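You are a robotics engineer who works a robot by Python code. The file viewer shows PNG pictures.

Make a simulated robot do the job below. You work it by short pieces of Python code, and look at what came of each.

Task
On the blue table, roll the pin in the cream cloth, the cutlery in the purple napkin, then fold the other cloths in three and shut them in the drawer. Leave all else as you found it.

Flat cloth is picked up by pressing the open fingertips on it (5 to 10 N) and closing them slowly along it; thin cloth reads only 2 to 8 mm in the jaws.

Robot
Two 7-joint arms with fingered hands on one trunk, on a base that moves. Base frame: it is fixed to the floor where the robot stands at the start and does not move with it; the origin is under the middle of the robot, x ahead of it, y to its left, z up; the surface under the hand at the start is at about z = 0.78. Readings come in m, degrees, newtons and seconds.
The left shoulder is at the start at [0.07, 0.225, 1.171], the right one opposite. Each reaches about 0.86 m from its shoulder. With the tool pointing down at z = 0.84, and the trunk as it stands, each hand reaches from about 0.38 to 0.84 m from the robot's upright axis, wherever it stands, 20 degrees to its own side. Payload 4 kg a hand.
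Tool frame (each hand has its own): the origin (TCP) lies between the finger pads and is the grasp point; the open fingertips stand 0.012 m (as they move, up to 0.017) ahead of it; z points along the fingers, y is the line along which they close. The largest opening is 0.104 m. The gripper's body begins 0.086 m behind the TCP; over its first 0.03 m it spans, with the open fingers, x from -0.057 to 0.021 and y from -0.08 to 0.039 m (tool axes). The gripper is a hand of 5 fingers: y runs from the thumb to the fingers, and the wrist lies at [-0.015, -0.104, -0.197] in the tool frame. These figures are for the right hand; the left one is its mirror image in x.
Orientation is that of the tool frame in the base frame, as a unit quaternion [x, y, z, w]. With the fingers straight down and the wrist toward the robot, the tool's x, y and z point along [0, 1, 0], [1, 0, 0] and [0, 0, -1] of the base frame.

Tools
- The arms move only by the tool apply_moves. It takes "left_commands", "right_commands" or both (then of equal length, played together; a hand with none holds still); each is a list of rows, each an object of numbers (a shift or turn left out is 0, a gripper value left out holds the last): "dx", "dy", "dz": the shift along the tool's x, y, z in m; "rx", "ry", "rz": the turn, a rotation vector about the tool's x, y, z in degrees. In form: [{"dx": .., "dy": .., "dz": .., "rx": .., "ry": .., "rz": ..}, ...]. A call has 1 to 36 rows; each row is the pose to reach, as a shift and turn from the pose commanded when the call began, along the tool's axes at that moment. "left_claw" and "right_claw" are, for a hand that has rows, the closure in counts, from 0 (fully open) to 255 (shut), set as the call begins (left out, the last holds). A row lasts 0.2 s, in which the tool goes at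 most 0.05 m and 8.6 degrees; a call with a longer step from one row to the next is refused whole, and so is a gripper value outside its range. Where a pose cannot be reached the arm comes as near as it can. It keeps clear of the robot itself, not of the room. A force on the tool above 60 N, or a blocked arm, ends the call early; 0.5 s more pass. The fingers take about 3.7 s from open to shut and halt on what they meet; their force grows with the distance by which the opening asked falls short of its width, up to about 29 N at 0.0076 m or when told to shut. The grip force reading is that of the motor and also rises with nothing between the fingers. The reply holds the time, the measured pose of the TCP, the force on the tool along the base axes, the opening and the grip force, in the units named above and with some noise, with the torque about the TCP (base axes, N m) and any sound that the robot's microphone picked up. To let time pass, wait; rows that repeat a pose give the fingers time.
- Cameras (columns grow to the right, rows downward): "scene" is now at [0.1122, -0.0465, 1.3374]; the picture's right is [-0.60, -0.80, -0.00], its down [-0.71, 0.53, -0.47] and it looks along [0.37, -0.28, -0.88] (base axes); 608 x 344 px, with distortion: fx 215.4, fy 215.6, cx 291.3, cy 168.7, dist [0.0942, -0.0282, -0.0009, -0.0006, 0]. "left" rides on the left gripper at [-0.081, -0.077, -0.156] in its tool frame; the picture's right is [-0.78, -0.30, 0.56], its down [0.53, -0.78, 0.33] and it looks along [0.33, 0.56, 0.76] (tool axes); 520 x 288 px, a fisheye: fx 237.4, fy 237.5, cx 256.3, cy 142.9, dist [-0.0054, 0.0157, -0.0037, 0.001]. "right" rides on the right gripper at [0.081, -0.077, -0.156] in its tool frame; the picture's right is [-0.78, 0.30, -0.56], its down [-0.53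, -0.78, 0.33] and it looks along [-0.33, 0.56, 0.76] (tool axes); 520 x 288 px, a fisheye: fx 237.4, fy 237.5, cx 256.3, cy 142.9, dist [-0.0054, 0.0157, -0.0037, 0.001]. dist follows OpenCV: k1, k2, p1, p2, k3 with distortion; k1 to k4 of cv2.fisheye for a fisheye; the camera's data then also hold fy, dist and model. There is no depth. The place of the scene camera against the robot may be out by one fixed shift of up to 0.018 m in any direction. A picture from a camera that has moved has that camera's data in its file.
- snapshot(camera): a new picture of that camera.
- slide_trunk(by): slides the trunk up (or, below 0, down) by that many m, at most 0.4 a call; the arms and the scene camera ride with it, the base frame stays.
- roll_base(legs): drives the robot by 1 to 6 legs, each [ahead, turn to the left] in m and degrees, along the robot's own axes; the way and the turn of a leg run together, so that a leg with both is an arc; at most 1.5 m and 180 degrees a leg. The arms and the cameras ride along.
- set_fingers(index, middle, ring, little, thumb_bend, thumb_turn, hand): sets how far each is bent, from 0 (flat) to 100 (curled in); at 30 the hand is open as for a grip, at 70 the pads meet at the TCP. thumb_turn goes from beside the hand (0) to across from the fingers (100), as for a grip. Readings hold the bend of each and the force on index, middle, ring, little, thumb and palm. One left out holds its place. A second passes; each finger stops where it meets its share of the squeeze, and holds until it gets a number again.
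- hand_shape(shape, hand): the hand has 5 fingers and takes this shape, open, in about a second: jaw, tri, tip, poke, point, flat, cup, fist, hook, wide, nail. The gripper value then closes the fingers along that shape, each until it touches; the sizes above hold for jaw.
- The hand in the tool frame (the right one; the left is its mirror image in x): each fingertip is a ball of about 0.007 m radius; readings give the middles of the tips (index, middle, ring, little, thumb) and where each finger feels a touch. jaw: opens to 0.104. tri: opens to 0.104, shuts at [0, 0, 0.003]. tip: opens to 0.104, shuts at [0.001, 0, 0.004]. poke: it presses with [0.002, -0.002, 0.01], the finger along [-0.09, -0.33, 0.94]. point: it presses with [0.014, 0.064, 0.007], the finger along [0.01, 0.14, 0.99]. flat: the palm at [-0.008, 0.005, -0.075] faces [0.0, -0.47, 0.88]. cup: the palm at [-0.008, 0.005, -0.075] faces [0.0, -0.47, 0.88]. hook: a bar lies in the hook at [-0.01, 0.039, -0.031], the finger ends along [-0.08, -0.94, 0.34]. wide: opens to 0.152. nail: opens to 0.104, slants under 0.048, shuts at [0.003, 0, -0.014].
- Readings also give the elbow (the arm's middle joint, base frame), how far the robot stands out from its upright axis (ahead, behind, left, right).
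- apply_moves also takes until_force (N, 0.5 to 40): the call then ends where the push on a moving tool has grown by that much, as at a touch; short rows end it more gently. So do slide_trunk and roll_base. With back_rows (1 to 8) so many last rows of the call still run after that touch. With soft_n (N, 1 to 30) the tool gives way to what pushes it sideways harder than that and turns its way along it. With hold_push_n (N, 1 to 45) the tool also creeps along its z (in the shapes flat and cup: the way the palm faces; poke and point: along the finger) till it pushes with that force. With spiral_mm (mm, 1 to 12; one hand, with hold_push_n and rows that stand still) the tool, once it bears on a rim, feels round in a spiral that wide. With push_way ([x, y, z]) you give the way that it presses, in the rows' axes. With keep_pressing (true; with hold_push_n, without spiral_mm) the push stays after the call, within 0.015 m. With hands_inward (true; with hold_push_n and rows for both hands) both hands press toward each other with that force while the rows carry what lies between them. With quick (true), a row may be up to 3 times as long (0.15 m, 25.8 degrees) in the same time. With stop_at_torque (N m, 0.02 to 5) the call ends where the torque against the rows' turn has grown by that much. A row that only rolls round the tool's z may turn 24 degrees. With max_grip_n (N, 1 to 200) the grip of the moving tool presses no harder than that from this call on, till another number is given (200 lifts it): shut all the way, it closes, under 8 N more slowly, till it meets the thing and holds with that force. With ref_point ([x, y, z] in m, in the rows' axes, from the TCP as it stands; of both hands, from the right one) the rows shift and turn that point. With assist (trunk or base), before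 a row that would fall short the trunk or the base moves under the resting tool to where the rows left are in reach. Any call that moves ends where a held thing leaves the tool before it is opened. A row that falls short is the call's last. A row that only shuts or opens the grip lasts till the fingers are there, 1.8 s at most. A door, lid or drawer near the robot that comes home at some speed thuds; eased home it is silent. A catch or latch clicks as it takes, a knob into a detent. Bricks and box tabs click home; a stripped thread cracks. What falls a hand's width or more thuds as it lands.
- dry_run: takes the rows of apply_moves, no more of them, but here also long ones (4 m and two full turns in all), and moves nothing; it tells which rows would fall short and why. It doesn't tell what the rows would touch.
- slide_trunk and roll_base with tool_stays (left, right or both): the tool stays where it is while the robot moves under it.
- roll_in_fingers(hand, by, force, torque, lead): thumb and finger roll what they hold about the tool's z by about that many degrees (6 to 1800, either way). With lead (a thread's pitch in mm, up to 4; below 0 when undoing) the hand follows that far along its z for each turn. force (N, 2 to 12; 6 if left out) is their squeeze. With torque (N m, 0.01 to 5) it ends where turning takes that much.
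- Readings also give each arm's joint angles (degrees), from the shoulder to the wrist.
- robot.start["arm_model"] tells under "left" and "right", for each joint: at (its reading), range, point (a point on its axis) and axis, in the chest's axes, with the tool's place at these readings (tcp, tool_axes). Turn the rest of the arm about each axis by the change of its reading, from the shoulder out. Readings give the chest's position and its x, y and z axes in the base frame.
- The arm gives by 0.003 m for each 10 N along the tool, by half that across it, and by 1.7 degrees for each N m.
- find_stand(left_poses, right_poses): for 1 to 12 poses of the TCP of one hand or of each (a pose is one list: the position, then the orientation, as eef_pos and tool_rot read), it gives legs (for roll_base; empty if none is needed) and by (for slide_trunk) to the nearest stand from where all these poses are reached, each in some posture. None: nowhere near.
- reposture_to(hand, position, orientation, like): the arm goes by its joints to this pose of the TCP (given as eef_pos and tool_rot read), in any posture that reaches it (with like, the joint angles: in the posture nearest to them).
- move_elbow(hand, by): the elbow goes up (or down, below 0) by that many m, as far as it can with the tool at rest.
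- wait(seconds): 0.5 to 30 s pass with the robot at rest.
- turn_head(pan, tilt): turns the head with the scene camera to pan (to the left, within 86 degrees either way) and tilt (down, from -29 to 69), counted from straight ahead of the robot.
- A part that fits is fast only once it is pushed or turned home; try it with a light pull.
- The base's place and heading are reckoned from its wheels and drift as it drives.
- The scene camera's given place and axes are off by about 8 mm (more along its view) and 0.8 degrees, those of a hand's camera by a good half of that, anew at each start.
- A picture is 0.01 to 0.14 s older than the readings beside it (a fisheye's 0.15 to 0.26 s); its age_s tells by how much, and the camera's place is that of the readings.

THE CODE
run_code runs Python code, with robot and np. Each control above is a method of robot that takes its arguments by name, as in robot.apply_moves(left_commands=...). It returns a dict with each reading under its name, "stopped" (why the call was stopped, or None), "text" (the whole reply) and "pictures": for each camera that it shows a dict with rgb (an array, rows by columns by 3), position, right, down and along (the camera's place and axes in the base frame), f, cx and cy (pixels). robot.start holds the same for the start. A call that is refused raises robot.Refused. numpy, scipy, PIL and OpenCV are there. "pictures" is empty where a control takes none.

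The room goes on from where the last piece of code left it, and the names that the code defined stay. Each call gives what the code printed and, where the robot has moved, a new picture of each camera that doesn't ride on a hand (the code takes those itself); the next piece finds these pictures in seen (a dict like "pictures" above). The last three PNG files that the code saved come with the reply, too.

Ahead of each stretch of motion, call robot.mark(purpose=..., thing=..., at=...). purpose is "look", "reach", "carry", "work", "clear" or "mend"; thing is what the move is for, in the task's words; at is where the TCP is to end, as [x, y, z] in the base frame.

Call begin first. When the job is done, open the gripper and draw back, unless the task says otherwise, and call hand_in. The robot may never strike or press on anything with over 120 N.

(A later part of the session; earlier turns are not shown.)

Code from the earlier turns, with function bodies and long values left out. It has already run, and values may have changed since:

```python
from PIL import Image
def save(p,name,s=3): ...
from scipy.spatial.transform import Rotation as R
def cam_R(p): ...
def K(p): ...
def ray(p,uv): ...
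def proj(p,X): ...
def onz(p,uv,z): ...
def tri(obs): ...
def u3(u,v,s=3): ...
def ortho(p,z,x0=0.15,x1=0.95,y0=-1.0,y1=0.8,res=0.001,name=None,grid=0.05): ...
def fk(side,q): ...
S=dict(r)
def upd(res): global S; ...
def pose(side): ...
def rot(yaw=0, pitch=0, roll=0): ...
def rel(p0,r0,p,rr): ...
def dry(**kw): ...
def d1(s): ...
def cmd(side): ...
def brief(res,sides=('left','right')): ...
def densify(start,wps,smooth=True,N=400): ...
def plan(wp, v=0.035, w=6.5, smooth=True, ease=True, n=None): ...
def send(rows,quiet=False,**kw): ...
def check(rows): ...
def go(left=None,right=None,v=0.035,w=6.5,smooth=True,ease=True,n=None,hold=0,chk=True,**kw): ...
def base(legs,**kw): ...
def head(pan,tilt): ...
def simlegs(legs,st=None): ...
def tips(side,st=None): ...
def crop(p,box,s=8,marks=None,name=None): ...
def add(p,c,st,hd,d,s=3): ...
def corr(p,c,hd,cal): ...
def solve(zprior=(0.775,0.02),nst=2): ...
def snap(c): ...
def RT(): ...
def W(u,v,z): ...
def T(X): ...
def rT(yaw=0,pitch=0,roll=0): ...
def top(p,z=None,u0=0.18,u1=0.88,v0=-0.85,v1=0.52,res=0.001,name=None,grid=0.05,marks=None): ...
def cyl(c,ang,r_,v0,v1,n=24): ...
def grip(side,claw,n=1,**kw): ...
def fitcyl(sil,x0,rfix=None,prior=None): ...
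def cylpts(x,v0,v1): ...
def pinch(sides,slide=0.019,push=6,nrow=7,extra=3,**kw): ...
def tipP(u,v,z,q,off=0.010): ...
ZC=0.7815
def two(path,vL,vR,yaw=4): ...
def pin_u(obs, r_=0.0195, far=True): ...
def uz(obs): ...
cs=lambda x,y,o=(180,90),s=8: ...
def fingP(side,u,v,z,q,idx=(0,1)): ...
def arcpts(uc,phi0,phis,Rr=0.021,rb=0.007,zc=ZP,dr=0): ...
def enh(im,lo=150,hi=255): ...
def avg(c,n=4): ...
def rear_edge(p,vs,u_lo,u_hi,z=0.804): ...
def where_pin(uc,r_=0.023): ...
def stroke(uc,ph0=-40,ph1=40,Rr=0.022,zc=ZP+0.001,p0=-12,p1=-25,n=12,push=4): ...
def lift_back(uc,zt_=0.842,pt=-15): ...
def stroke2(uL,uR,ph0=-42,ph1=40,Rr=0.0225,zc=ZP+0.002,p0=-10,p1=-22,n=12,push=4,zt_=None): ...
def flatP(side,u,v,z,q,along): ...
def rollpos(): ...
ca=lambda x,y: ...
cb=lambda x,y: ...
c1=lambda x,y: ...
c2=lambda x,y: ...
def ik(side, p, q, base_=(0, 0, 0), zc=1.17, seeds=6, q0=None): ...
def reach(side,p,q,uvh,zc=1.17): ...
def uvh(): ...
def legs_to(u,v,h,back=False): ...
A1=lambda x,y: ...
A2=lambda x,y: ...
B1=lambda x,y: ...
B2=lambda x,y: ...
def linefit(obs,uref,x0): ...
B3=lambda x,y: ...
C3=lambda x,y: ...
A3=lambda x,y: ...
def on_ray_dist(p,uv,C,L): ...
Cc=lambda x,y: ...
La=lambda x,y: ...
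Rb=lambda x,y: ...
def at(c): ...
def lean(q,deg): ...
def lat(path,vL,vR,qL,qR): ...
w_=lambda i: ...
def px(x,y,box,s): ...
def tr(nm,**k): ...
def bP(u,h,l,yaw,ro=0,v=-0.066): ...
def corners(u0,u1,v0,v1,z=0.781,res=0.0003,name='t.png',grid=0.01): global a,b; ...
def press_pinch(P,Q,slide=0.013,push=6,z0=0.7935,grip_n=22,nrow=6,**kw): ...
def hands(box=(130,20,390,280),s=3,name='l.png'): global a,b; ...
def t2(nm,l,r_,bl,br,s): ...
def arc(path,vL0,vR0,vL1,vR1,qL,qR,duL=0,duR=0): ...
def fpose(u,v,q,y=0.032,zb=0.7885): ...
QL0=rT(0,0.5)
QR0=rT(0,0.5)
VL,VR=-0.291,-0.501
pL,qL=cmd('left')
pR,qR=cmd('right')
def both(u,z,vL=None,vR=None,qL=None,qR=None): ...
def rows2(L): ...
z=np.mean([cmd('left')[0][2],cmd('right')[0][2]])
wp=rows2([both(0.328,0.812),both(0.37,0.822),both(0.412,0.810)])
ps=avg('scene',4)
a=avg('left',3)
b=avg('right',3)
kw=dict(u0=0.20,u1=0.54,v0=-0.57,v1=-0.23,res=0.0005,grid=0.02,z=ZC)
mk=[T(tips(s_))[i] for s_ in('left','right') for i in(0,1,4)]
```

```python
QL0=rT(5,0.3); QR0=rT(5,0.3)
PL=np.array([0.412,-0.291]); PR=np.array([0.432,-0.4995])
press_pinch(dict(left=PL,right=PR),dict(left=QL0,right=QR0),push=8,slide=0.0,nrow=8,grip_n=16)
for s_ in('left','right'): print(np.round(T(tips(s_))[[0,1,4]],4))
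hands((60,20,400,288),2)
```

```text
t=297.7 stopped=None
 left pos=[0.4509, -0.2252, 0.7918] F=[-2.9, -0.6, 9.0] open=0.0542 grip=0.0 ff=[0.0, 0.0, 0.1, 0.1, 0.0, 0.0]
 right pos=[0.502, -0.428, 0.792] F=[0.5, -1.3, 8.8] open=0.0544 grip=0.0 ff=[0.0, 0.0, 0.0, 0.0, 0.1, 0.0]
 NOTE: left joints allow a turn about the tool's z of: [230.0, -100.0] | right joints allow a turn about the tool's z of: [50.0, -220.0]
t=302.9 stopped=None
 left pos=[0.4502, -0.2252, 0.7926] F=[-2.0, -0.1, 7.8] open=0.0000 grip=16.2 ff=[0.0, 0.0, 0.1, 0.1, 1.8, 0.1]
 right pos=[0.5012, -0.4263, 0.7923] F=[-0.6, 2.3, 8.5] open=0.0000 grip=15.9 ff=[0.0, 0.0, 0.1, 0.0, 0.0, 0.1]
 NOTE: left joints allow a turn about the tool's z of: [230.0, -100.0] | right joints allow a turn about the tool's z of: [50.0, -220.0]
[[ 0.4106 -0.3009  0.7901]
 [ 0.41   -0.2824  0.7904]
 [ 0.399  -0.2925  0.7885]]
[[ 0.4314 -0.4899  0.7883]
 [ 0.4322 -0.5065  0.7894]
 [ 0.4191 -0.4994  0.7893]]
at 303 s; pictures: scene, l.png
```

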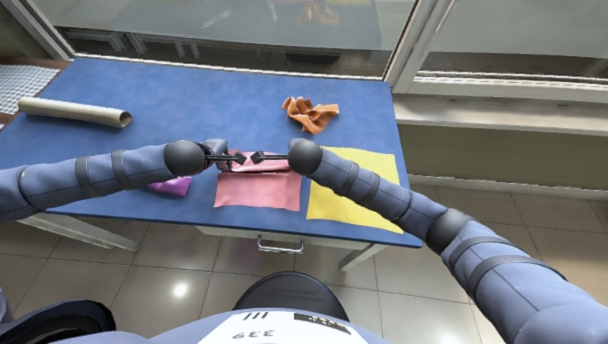

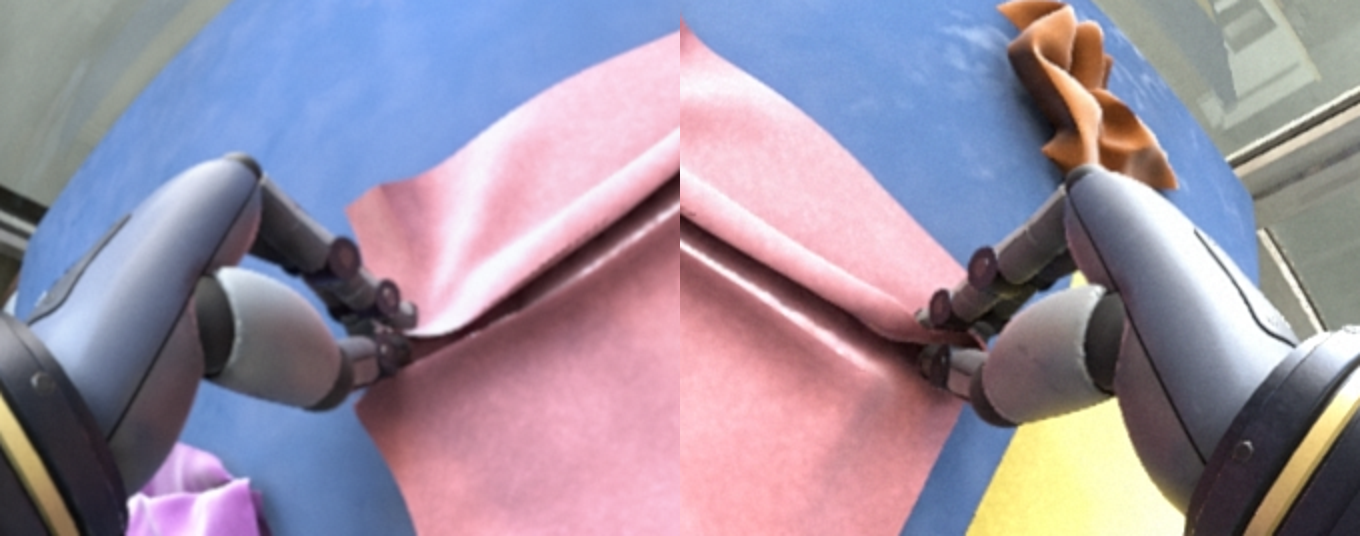

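```python
def rp(u,v,h,l,yaw,pitch=0.3):
    q=rT(yaw,pitch); ax=RT().apply(R.from_euler('z',yaw,degrees=True).apply([0,1,0]))
    q=R.from_rotvec(ax*np.radians(l))*q
    return tipP(u,v,ZC+h,q,0.004)
robot.mark(purpose='work',thing='pink cloth',at=list(map(float,W(0.32,-0.50,0.80))))
go(left=[rp(0.404,-0.292,0.03,-4,5),rp(0.388,-0.2935,0.068,-14,4)],right=[rp(0.424,-0.501,0.03,-4,5),rp(0.403,-0.503,0.068,-14,4)],v=0.012,w=4)
def views(u0=0.20,u1=0.54,v0=-0.57,v1=-0.23,z=ZC,res=0.0005,sc=True):
    global a,b,ps
    ps=avg('scene',4); a=avg('left',3); b=avg('right',3)
    kw=dict(u0=u0,u1=u1,v0=v0,v1=v1,res=res,grid=0.02,z=z)
    mk=[T(tips(s_))[i] for s_ in('left','right') for i in(0,1,4)]
    Image.fromarray(np.hstack([top(a,marks=mk,**kw),top(b,marks=mk,**kw)])).save('t.png')
    top(ps,name='s.png',marks=mk,**dict(kw,res=0.0004))
    Image.fromarray(np.hstack([crop(a,(60,0,520,288),2),crop(b,(0,0,460,288),2)])).save('l.png')
views()
```

```text
t=305.0 stopped=None
 left pos=[0.4274, -0.232, 0.8517] F=[-0.6, -1.4, 0.2] open=0.0000 grip=16.1 ff=[0.1, 0.0, 0.1, 0.0, 0.1, 0.1]
 right pos=[0.4748, -0.4371, 0.8508] F=[0.5, 1.6, -1.4] open=0.0000 grip=15.6 ff=[0.1, 0.1, 0.0, 0.0, 0.0, 0.1]
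 NOTE: left joints allow a turn about the tool's z of: [280.0, -80.0] | right joints allow a turn about the tool's z of: [40.0, -260.0]
at 305 s; pictures: scene, t.png, s.png, l.png
```

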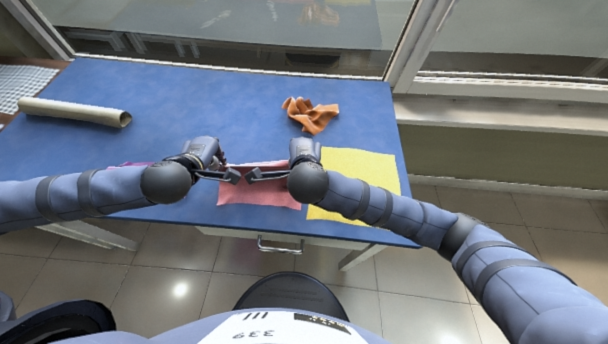

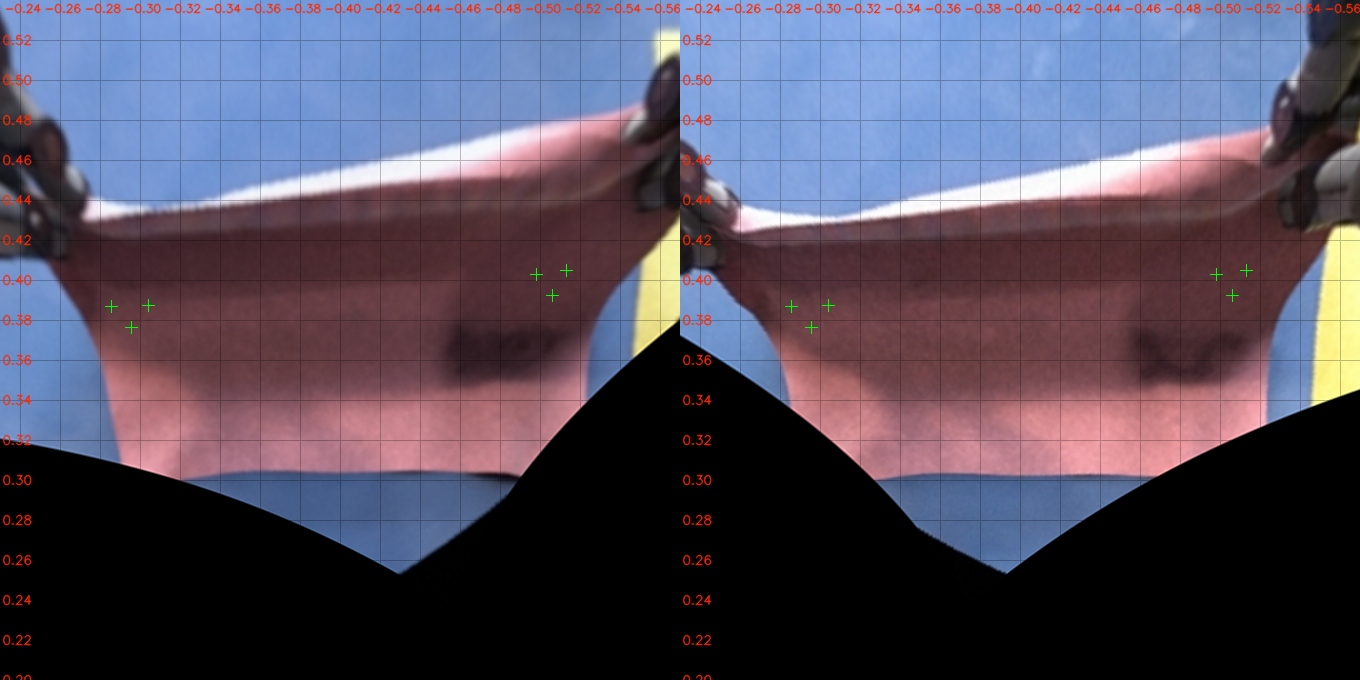

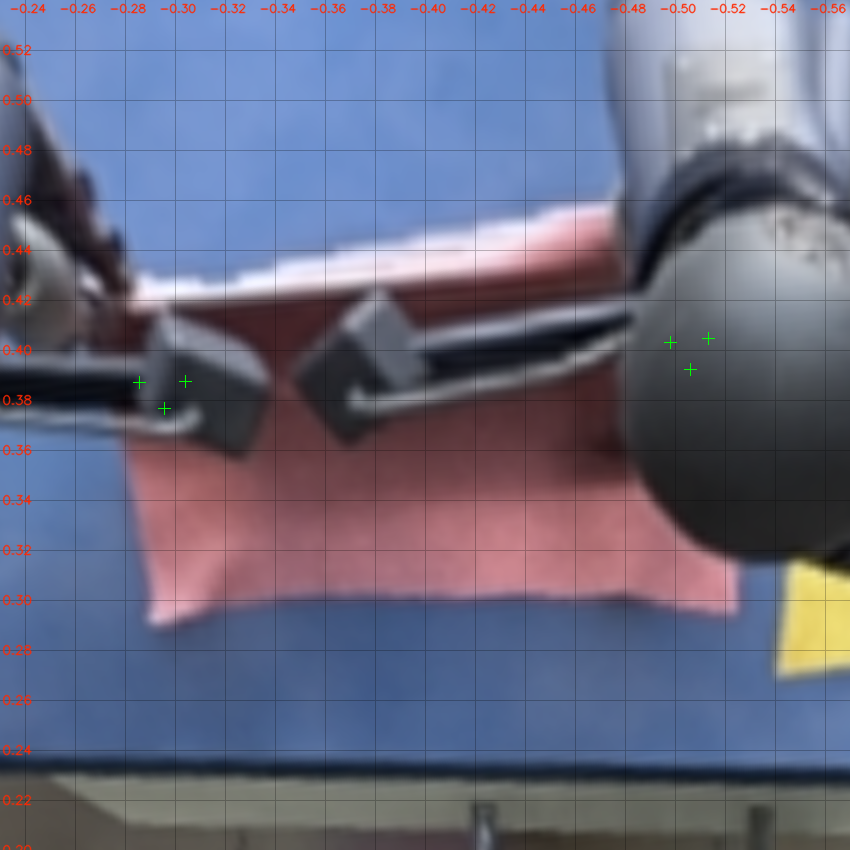

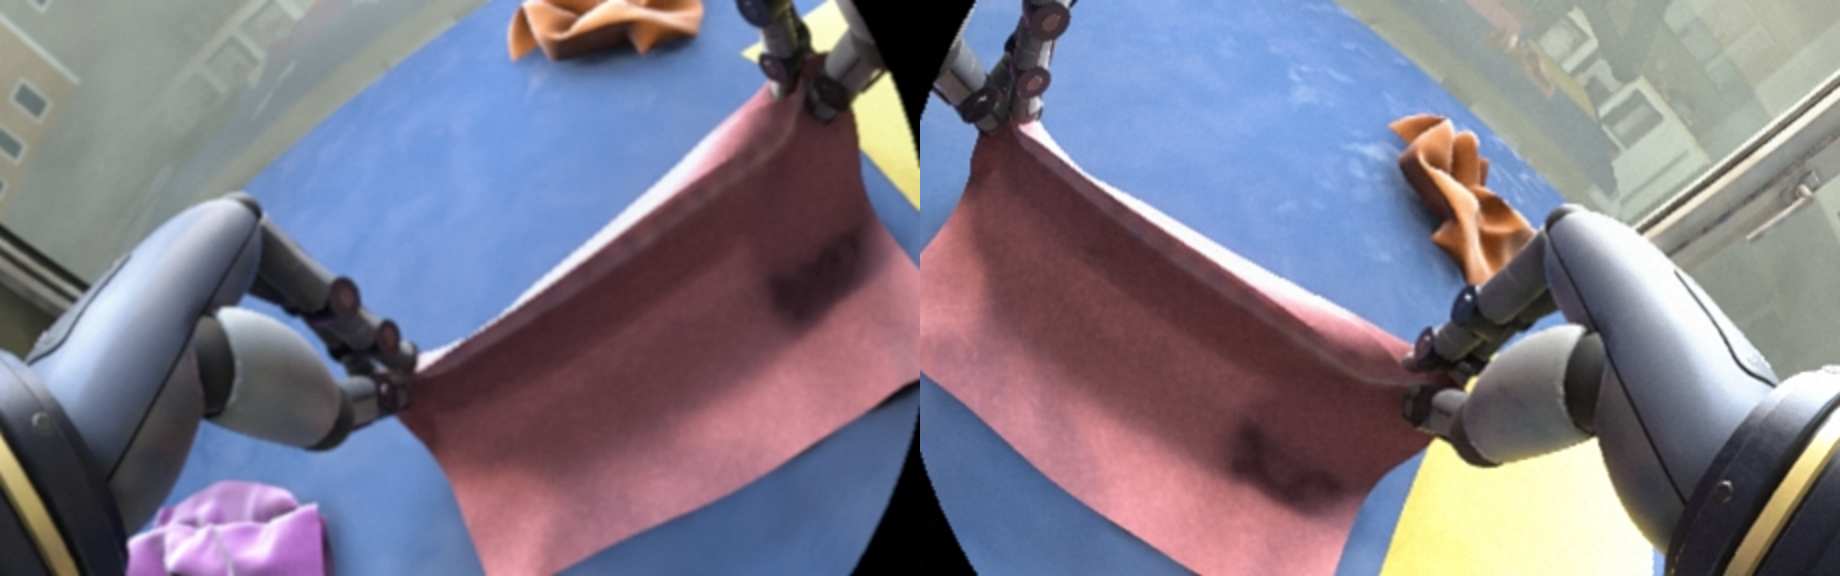

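```python
for Lm in (-48,-42,-36,-30):
    wp=dict(left=[rp(0.362,-0.295,0.064,-14+(Lm+14)*0.35,3),rp(0.332,-0.298,0.047,-14+(Lm+14)*0.75,2),rp(0.308,-0.301,0.025,Lm,1)],
            right=[rp(0.373,-0.505,0.062,-14+(Lm+14)*0.35,3),rp(0.341,-0.508,0.045,-14+(Lm+14)*0.75,2),rp(0.315,-0.511,0.025,Lm,1)])
    t=check(plan(wp,0.012,4)); print(Lm,t[:200])
    if 'fall short' not in t: break
go(**wp,v=0.012,w=4)
print(S['left_elbow'],S['right_elbow'])
views(0.22,0.46)
```

```text
-48 every row is in reach
left fingertips at the last pose, as now bent (base frame): [[0.351, -0.261, 0.805], [0.347, -0.243, 0.805], [0.292, -0.236, 0.849], [0.286, -0.225, 0.851], [0.342, -0.253, 0.796
t=307.9 stopped=None
 left pos=[0.3468, -0.252, 0.8074] F=[0.9, -1.3, 4.2] open=0.0000 grip=16.4 ff=[0.0, 0.0, 0.0, 0.0, 0.0, 0.0]
 right pos=[0.386, -0.4585, 0.8075] F=[-0.3, 2.3, -0.7] open=0.0000 grip=16.1 ff=[0.0, 0.0, 0.0, 0.0, 0.0, 0.0]
 NOTE: left joints allow a turn about the tool's z of: [80.0, -170.0] | right joints allow a turn about the tool's z of: [80.0, -170.0]
[0.06, -0.006, 0.998] [0.265, -0.806, 0.883]
at 308 s; pictures: scene, t.png, s.png, l.png
```

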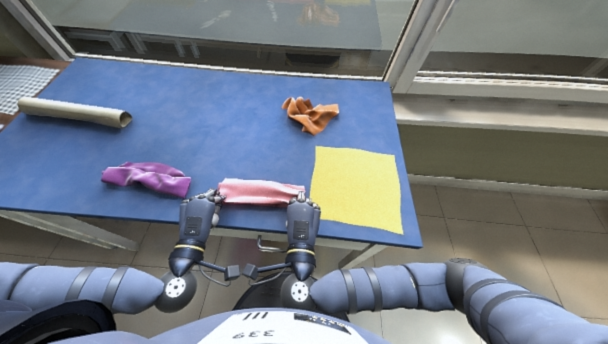

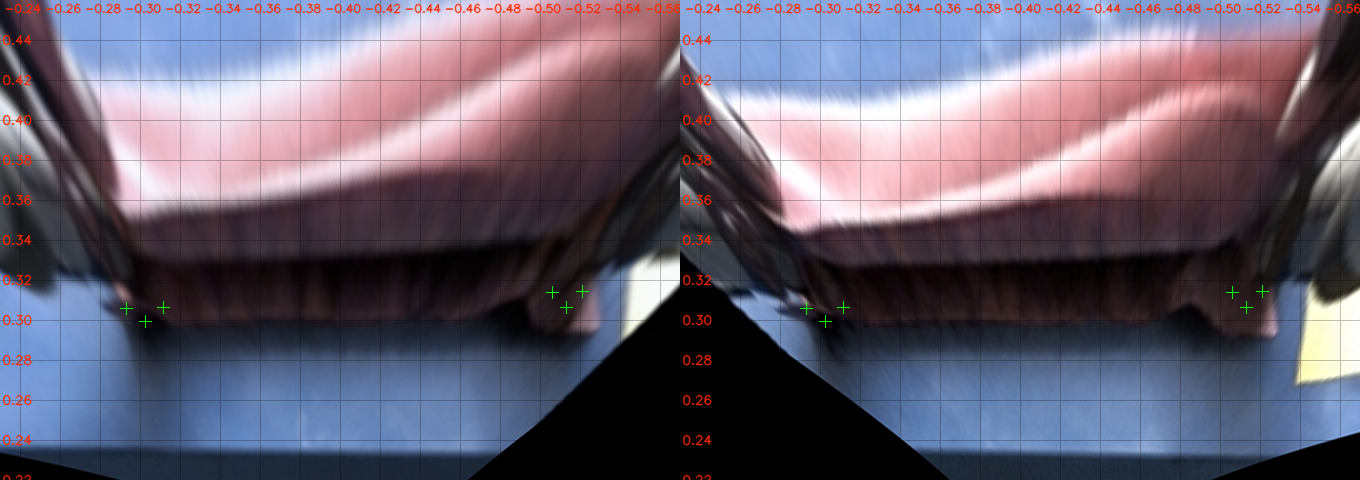

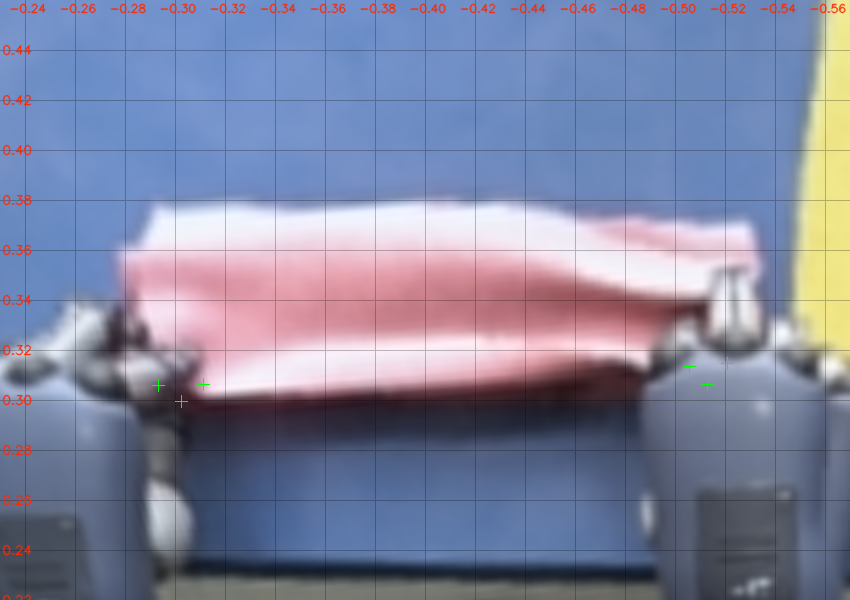

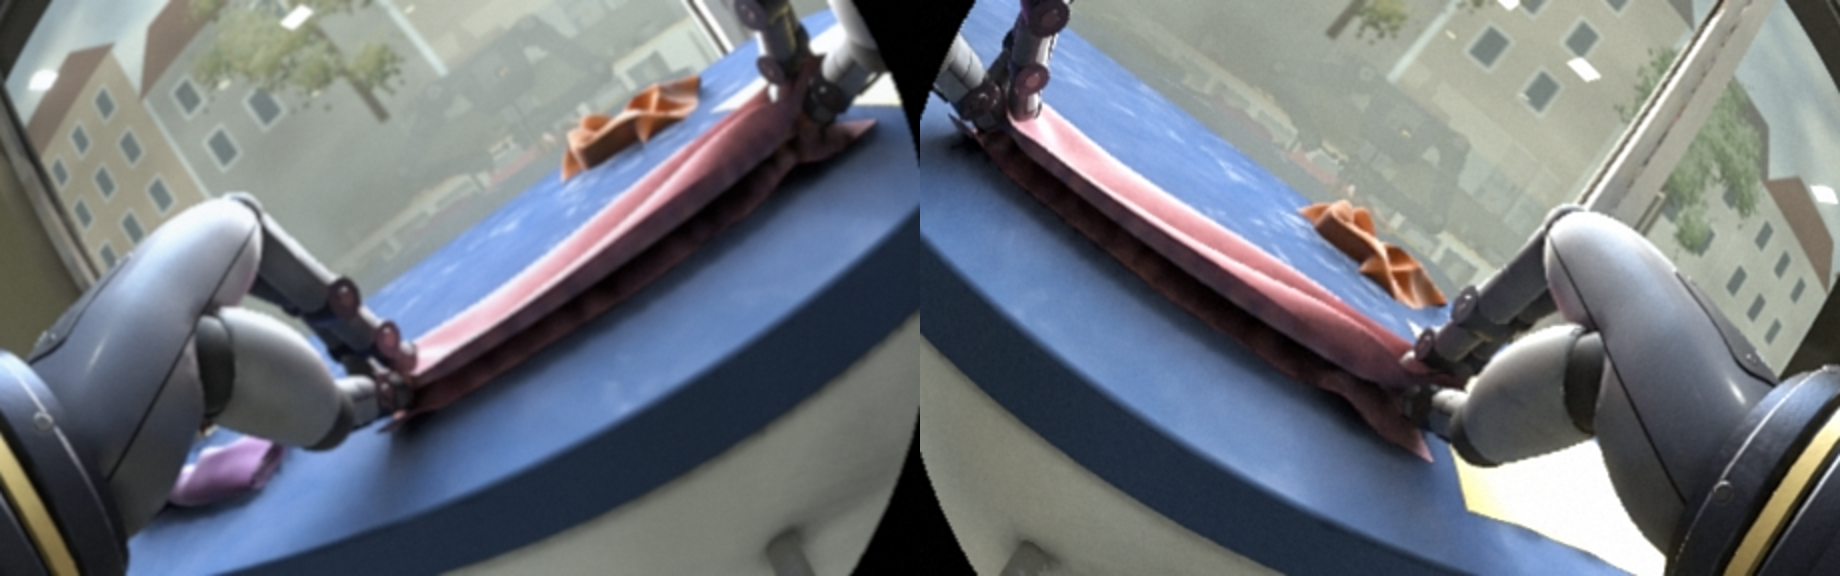

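```python
print(np.round(T(tips('left'))[[0,1,4]],4),np.round(T(tips('right'))[[0,1,4]],4))
robot.mark(purpose='carry',thing='pink cloth',at=list(map(float,W(0.225,-0.511,0.80))))
go(left=[rp(0.322,-0.301,0.028,-42,1),rp(0.334,-0.301,0.017,-36,1)],right=[rp(0.325,-0.511,0.028,-42,1),rp(0.335,-0.511,0.017,-36,1)],v=0.01,quiet=True)
def down(): return [float(x) for x in cmd('right')[1].inv().apply([0,0,-1])]
send({s_:[cmd(s_)]*5 for s_ in('left','right')},hold_push_n=3.5,push_way=down())
print(np.round(T(tips('left'))[[0,1,4]],4),np.round(T(tips('right'))[[0,1,4]],4))
views(0.22,0.46)
```

```text
[[ 0.3063 -0.3113  0.8036]
 [ 0.3059 -0.2931  0.8057]
 [ 0.2996 -0.3024  0.7957]] [[ 0.3138 -0.5058  0.8056]
 [ 0.3147 -0.521   0.806 ]
 [ 0.3063 -0.513   0.7967]]
t=311.0 stopped=None
 left pos=[0.373, -0.2477, 0.7995] F=[0.0, -1.6, 3.5] open=0.0000 grip=16.4 ff=[0.1, 0.0, 0.1, 0.1, 0.0, 0.0]
 right pos=[0.407, -0.4553, 0.7997] F=[-2.0, 1.6, 4.3] open=0.0000 grip=16.2 ff=[0.1, 0.0, 0.1, 0.0, 0.0, 0.0]
 NOTE: left joints allow a turn about the tool's z of: [70.0, -130.0] | right joints allow a turn about the tool's z of: [70.0, -150.0]
[[ 0.3321 -0.311   0.7954]
 [ 0.3321 -0.2928  0.7976]
 [ 0.3239 -0.3022  0.7891]] [[ 0.3346 -0.5058  0.7975]
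 [ 0.3356 -0.521   0.7977]
 [ 0.3255 -0.513   0.7903]]
at 311 s; pictures: scene, t.png, s.png, l.png
```

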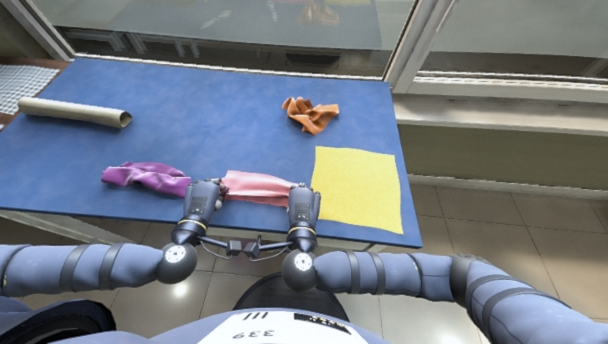

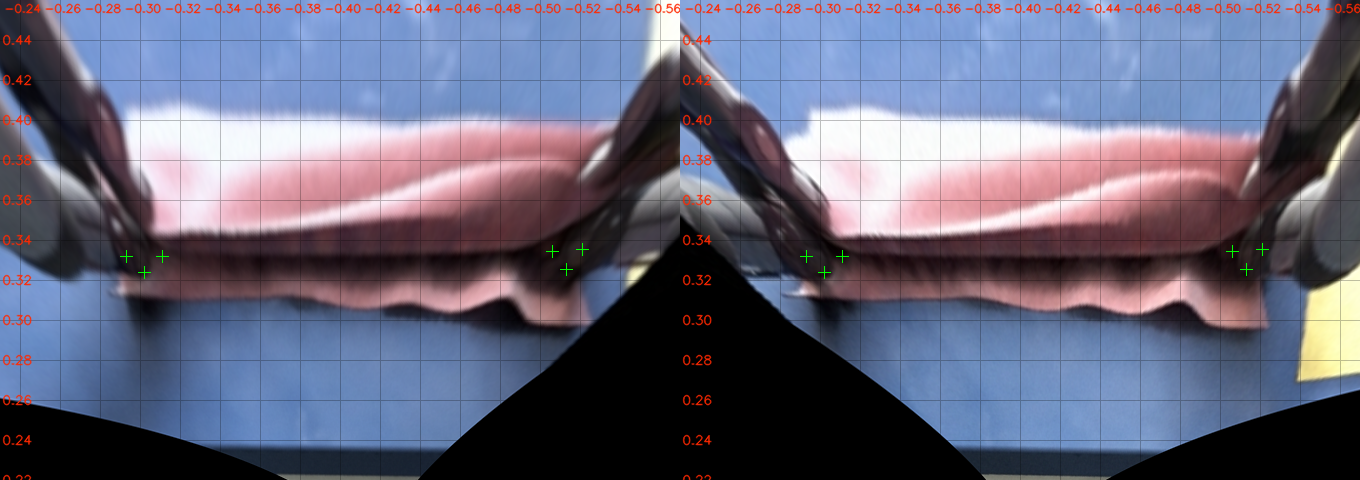

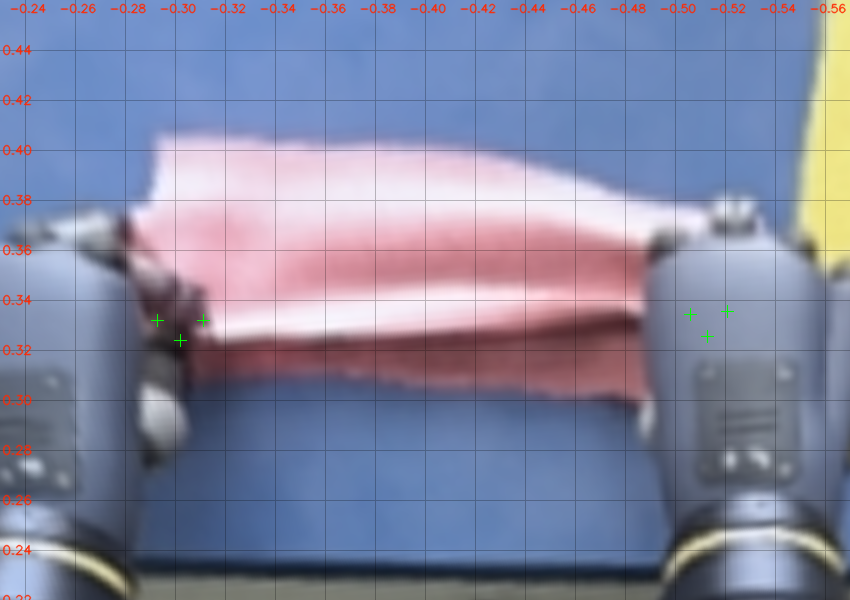

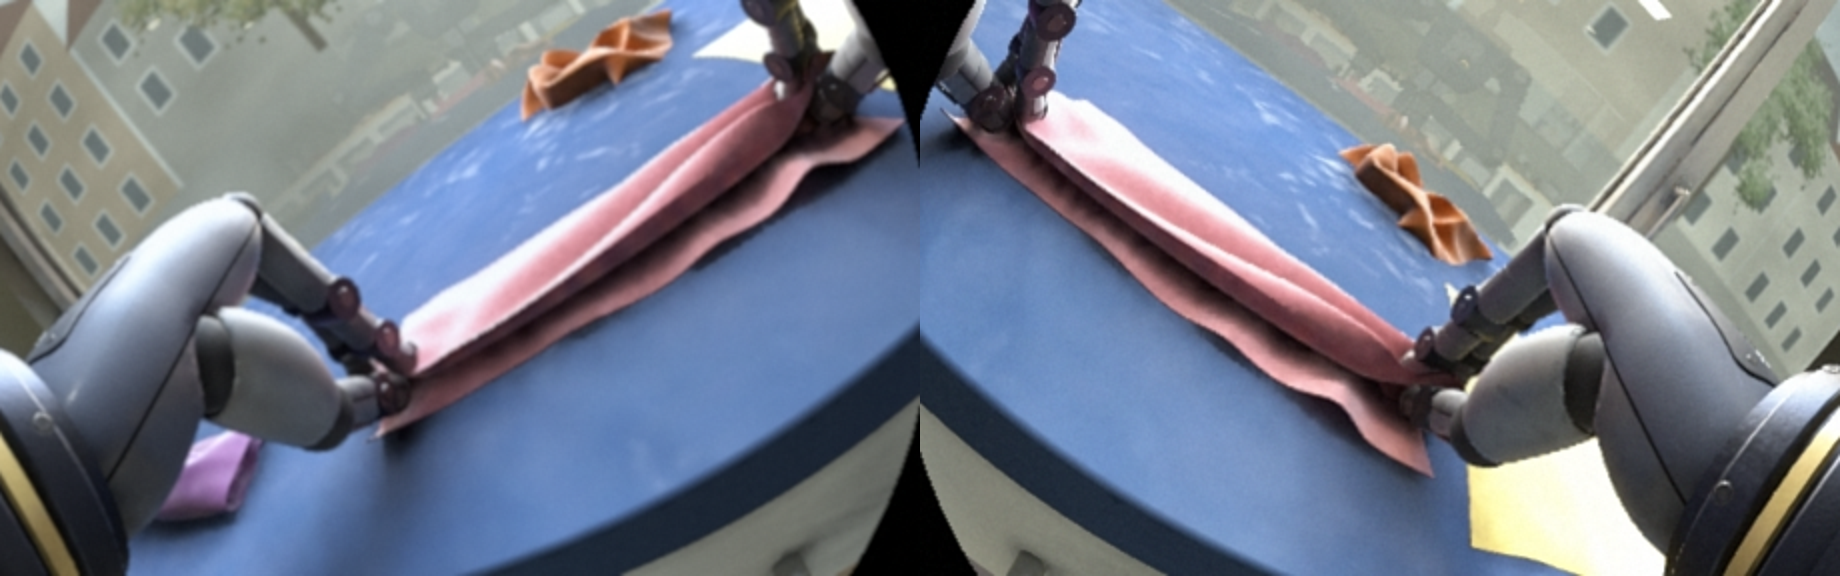

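```python
pL,qL=cmd('left'); pR,qR=cmd('right')
n=10; f=np.cumsum([0.5,1,1,1,1,1,1,1,0.8,0.4]); f/=f[-1]
rows={'left':[(pL+W(-0.086,0.002,0)*x,qL) for x in f],'right':[(pR+W(-0.084,-0.001,0)*x,qR) for x in f]}
print(check(rows)[:200])
send(rows,hold_push_n=3.5,push_way=down())
print(np.round(T(tips('left'))[[0,1,4]],4),np.round(T(tips('right'))[[0,1,4]],4),S['left_elbow'],S['right_elbow'])
views(0.16,0.40)
```

```text
every row is in reach
left fingertips at the last pose, as now bent (base frame): [[0.29, -0.268, 0.796], [0.288, -0.25, 0.797], [0.242, -0.241, 0.851], [0.237, -0.23, 0.854], [0.281, -0.261, 0.789]]

t=316.9 stopped=None
 left pos=[0.2882, -0.2589, 0.7992] F=[1.0, -3.3, 3.5] open=0.0000 grip=15.5 ff=[0.0, 0.0, 0.1, 0.0, 1.6, 0.0]
 right pos=[0.3239, -0.4687, 0.7996] F=[0.9, 5.0, 3.2] open=0.0000 grip=15.8 ff=[0.0, 0.0, 0.0, 0.0, 0.1, 0.0]
 NOTE: left joints allow a turn about the tool's z of: [80.0, -140.0] | right joints allow a turn about the tool's z of: [70.0, -190.0]
[[ 0.2465 -0.3093  0.7961]
 [ 0.2466 -0.2911  0.7973]
 [ 0.24   -0.301   0.7898]] [[ 0.2504 -0.5065  0.7974]
 [ 0.2514 -0.5217  0.7976]
 [ 0.2413 -0.5136  0.7902]] [0.036, 0.003, 1.014] [0.227, -0.811, 0.869]
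at 317 s; pictures: scene, t.png, s.png, l.png
```

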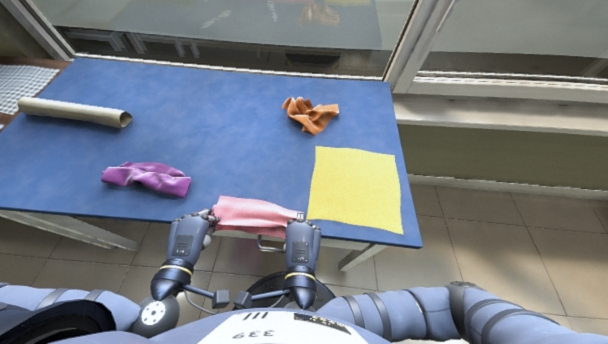

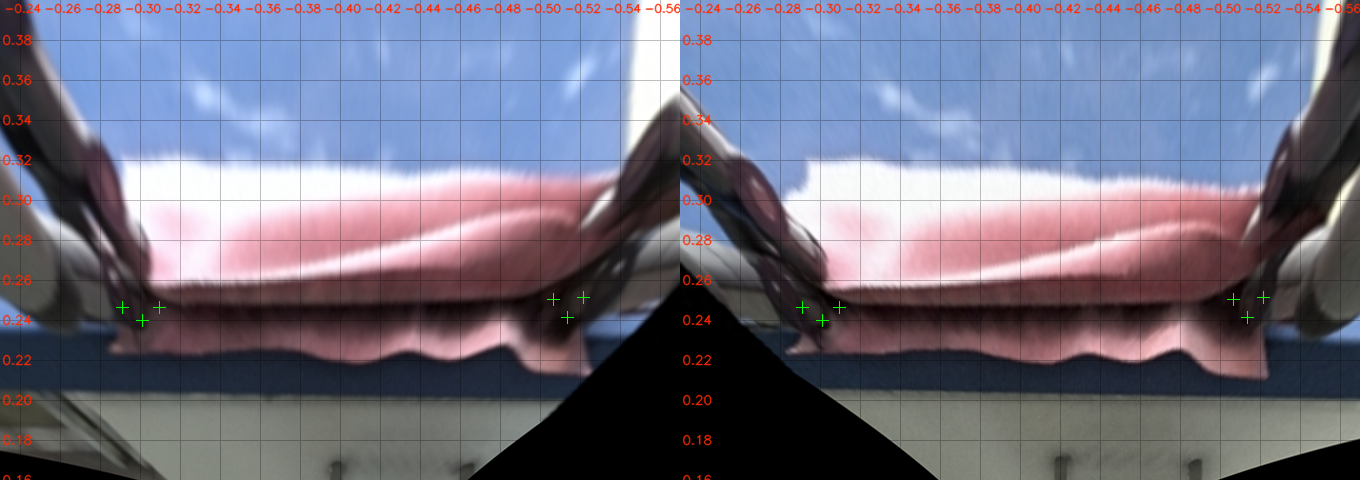

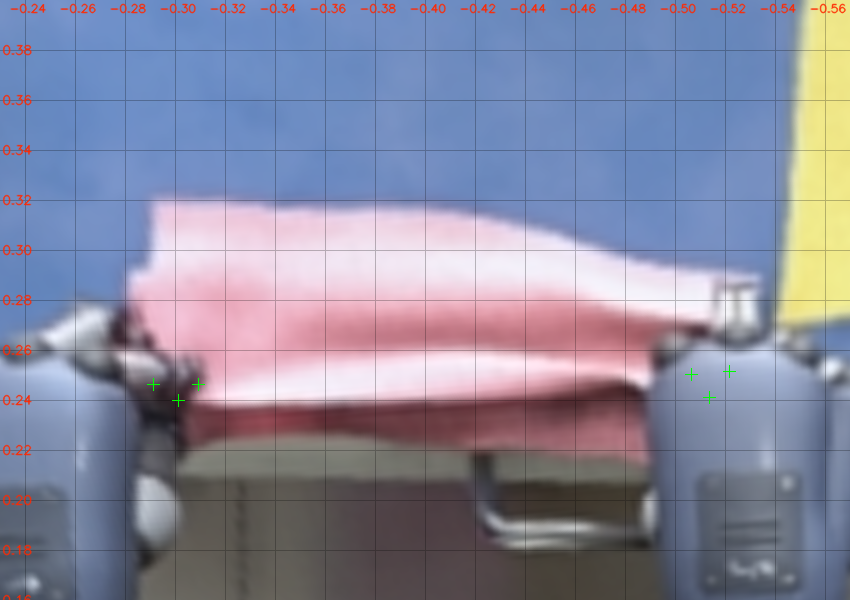

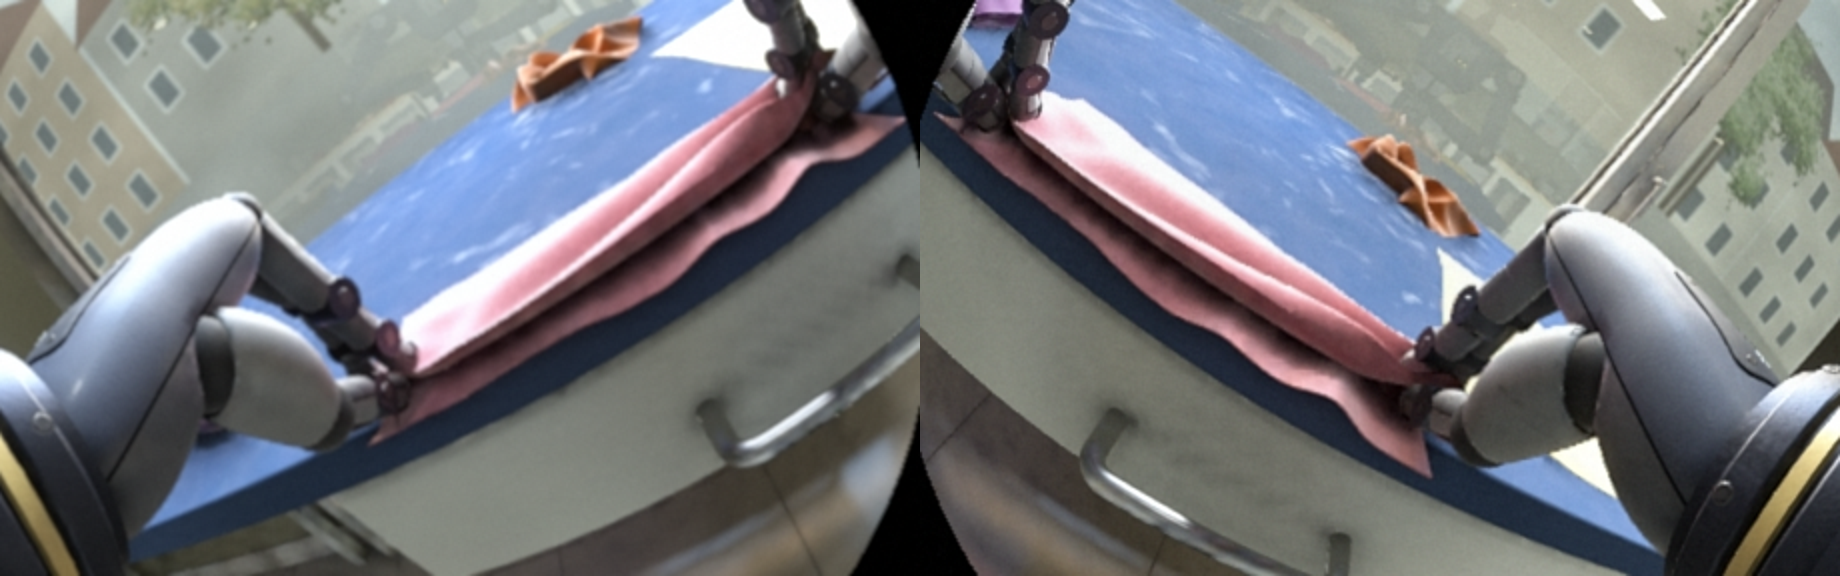

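```python
pL,qL=cmd('left'); pR,qR=cmd('right')
go(left=[(pL+W(-0.010,0,0.0),qL),(pL+W(-0.021,0,0.002),qL)],right=[(pR+W(-0.007,0,0.002),qR),(pR+W(-0.015,0,0.004),qR)],v=0.007,quiet=True)
robot.mark(purpose='clear',thing='pink cloth',at=list(map(float,W(0.22,-0.52,0.86))))
pL,qL=cmd('left'); pR,qR=cmd('right')
d=[(0,0.002),(0,0.005),(0,0.008),(-0.001,0.010),(-0.005,0.016),(-0.012,0.026),(-0.018,0.038),(-0.020,0.05),(-0.020,0.056)]
rows={'left':[(pL+W(x,0,z_),qL) for x,z_ in d],'right':[(pR+W(x,0,z_),qR) for x,z_ in d]}
t=check(rows); print(t[:200]); assert 'fall short' not in t
send(rows,left_claw=185,right_claw=185)
views(0.16,0.40)
```

```text
left hand would fall short: row 8, 9 (row 8: joint 4 at its end (1 is at the shoulder); short by 0.014 m and 0.0 degrees; the last pose is in reach with the trunk moved by 0.05 m; with assist the robo
Traceback (most recent call last):
  File "code120", line 7, in <module>
    t=check(rows); print(t[:200]); assert 'fall short' not in t
                                          ^^^^^^^^^^^^^^^^^^^^^
AssertionError
at 319 s; pictures: scene
```

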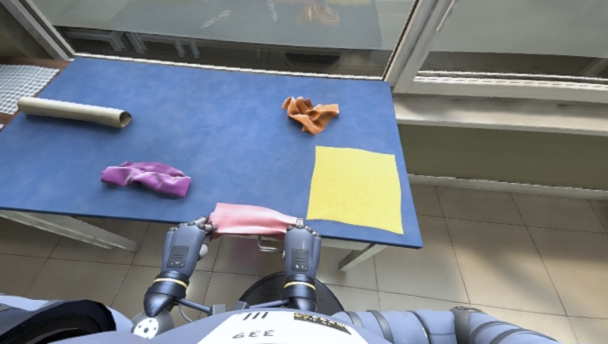

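```python
d=[(0,0.002,0),(0,0.005,0),(0,0.008,0),(-0.001,0.010,0.001),(-0.004,0.015,0.002),(-0.008,0.023,0.004),(-0.010,0.032,0.006),(-0.010,0.040,0.007),(-0.008,0.044,0.007)]
for ex in (0,3,6,9):
    rows={'left':[(pL+W(x,y,z_),lean(qL,-ex*(i+1)/9)) for i,(x,z_,y) in enumerate(d)],'right':[(pR+W(x,-y,z_),lean(qR,-ex*(i+1)/9)) for i,(x,z_,y) in enumerate(d)]}
    t=check(rows); print(ex,t[:150])
    if 'fall short' not in t: break
assert 'fall short' not in t
send(rows,left_claw=185,right_claw=185)
views(0.16,0.40)
```

```text
0 left hand would fall short: row 8, 9 (row 8: joint 4 at its end (1 is at the shoulder); short by 0.004 m and 0.0 degrees; the last pose is in reach wi
3 every row is in reach
left fingertips at the last pose, as now bent (base frame): [[0.262, -0.265, 0.842], [0.258, -0.248, 0.842], [0.21, -0.239, 0.89
t=321.3 stopped=None
 left pos=[0.2586, -0.2552, 0.845] F=[0.7, 1.0, 1.5] open=0.0272 grip=0.1 ff=[0.0, 0.0, 0.1, 0.1, 0.0, 0.1]
 right pos=[0.3026, -0.4796, 0.846] F=[-1.4, 0.7, -2.5] open=0.0275 grip=0.0 ff=[0.0, 0.0, 0.0, 0.1, 0.0, 0.1]
 NOTE: left joints allow a turn about the tool's z of: [20.0, -50.0] | right joints allow a turn about the tool's z of: [50.0, -30.0]
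at 321 s; pictures: scene, t.png, s.png, l.png
```

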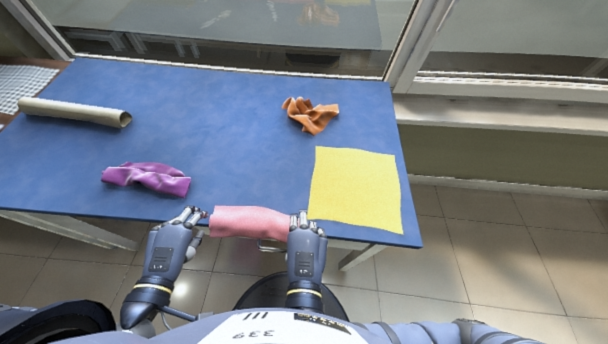

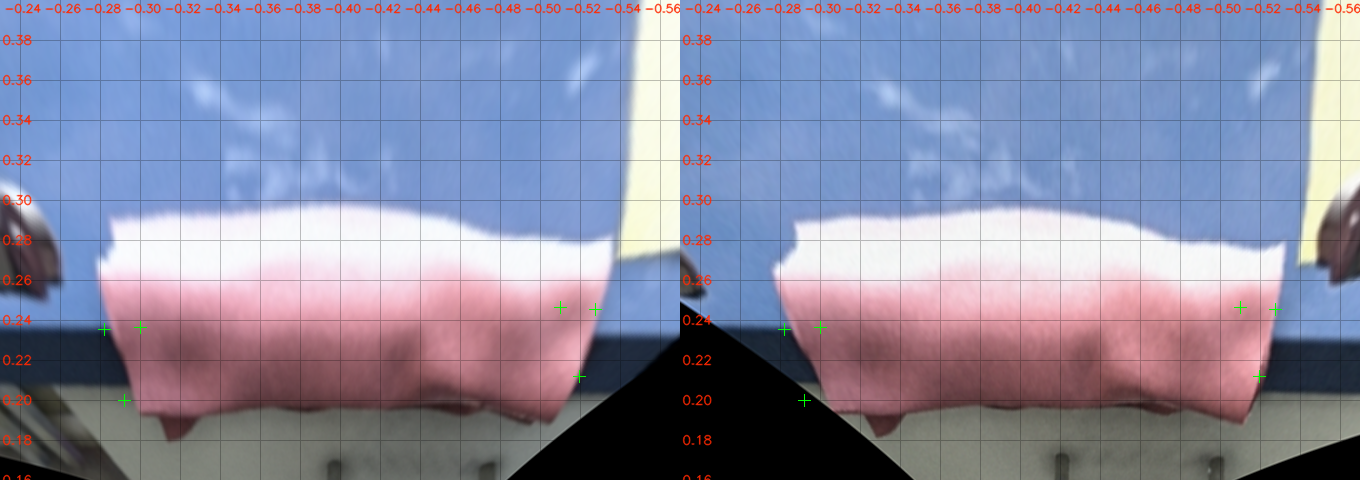

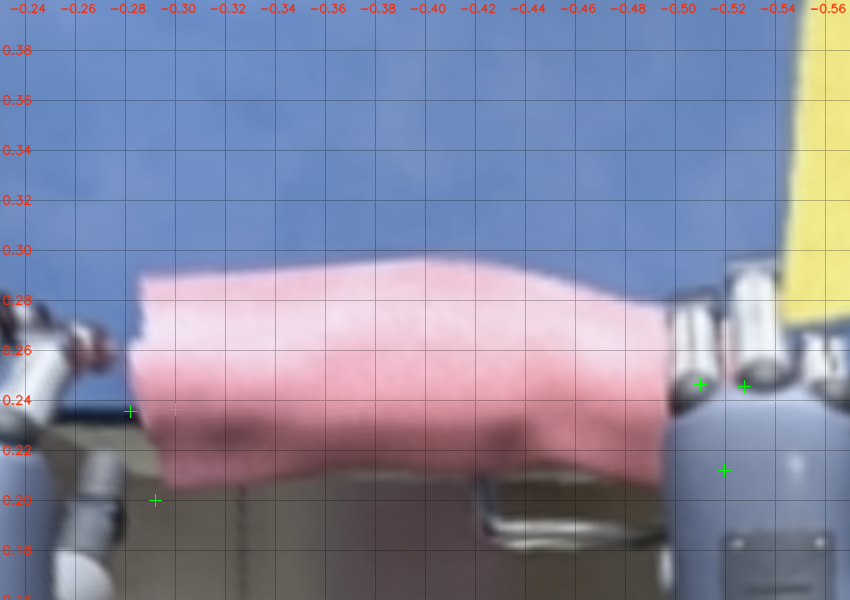

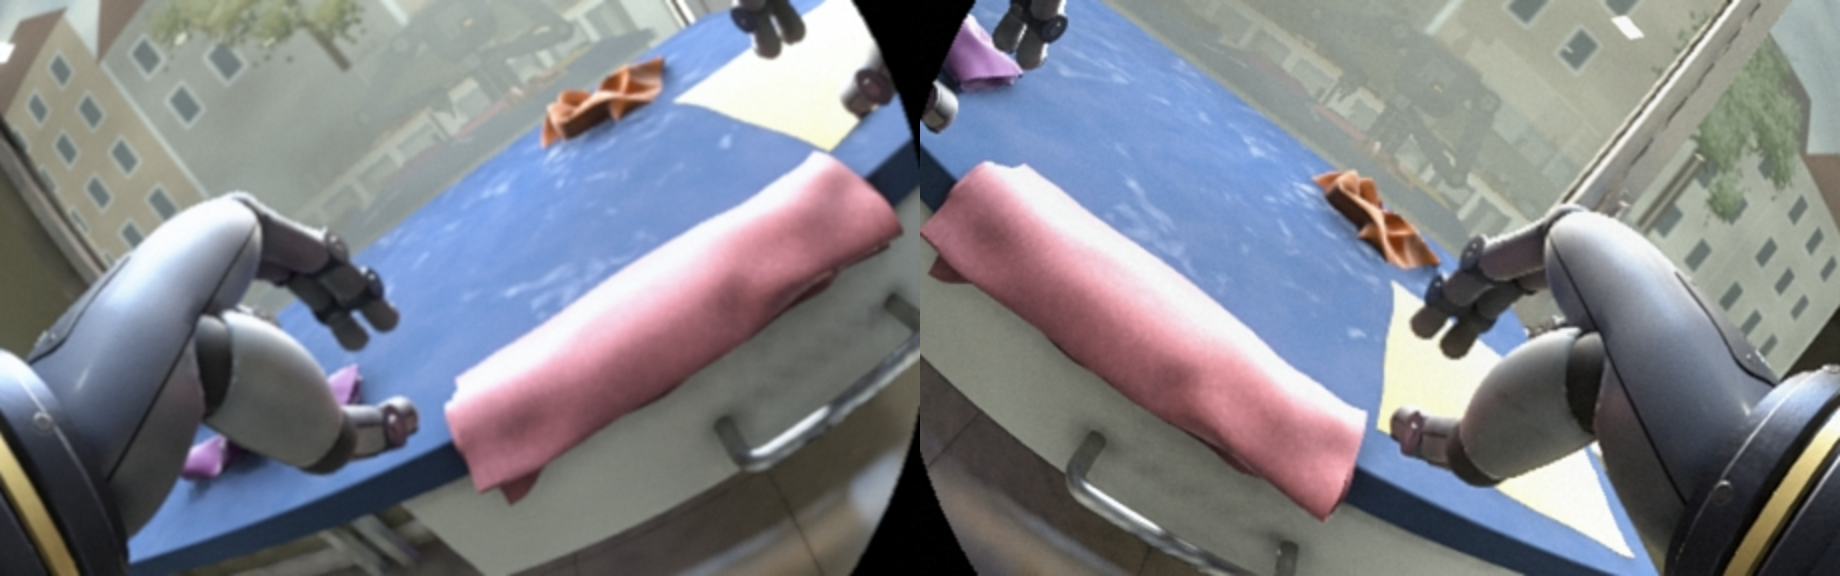

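```python
ps=avg('scene',10); ref_pink=ps
crop(ps,(272,85,352,142),14,None,'s.png')
a=avg('left',5); b=avg('right',5)
Image.fromarray(np.hstack([crop(a,(320,20,405,85),9),crop(b,(185,78,270,143),9)])).save('l.png')
p0=robot.start['pictures']['scene']; crop(p0,(228,40,300,92),14,None,'s0.png');
```

```text
at 321 s; pictures: s.png, l.png, s0.png
```

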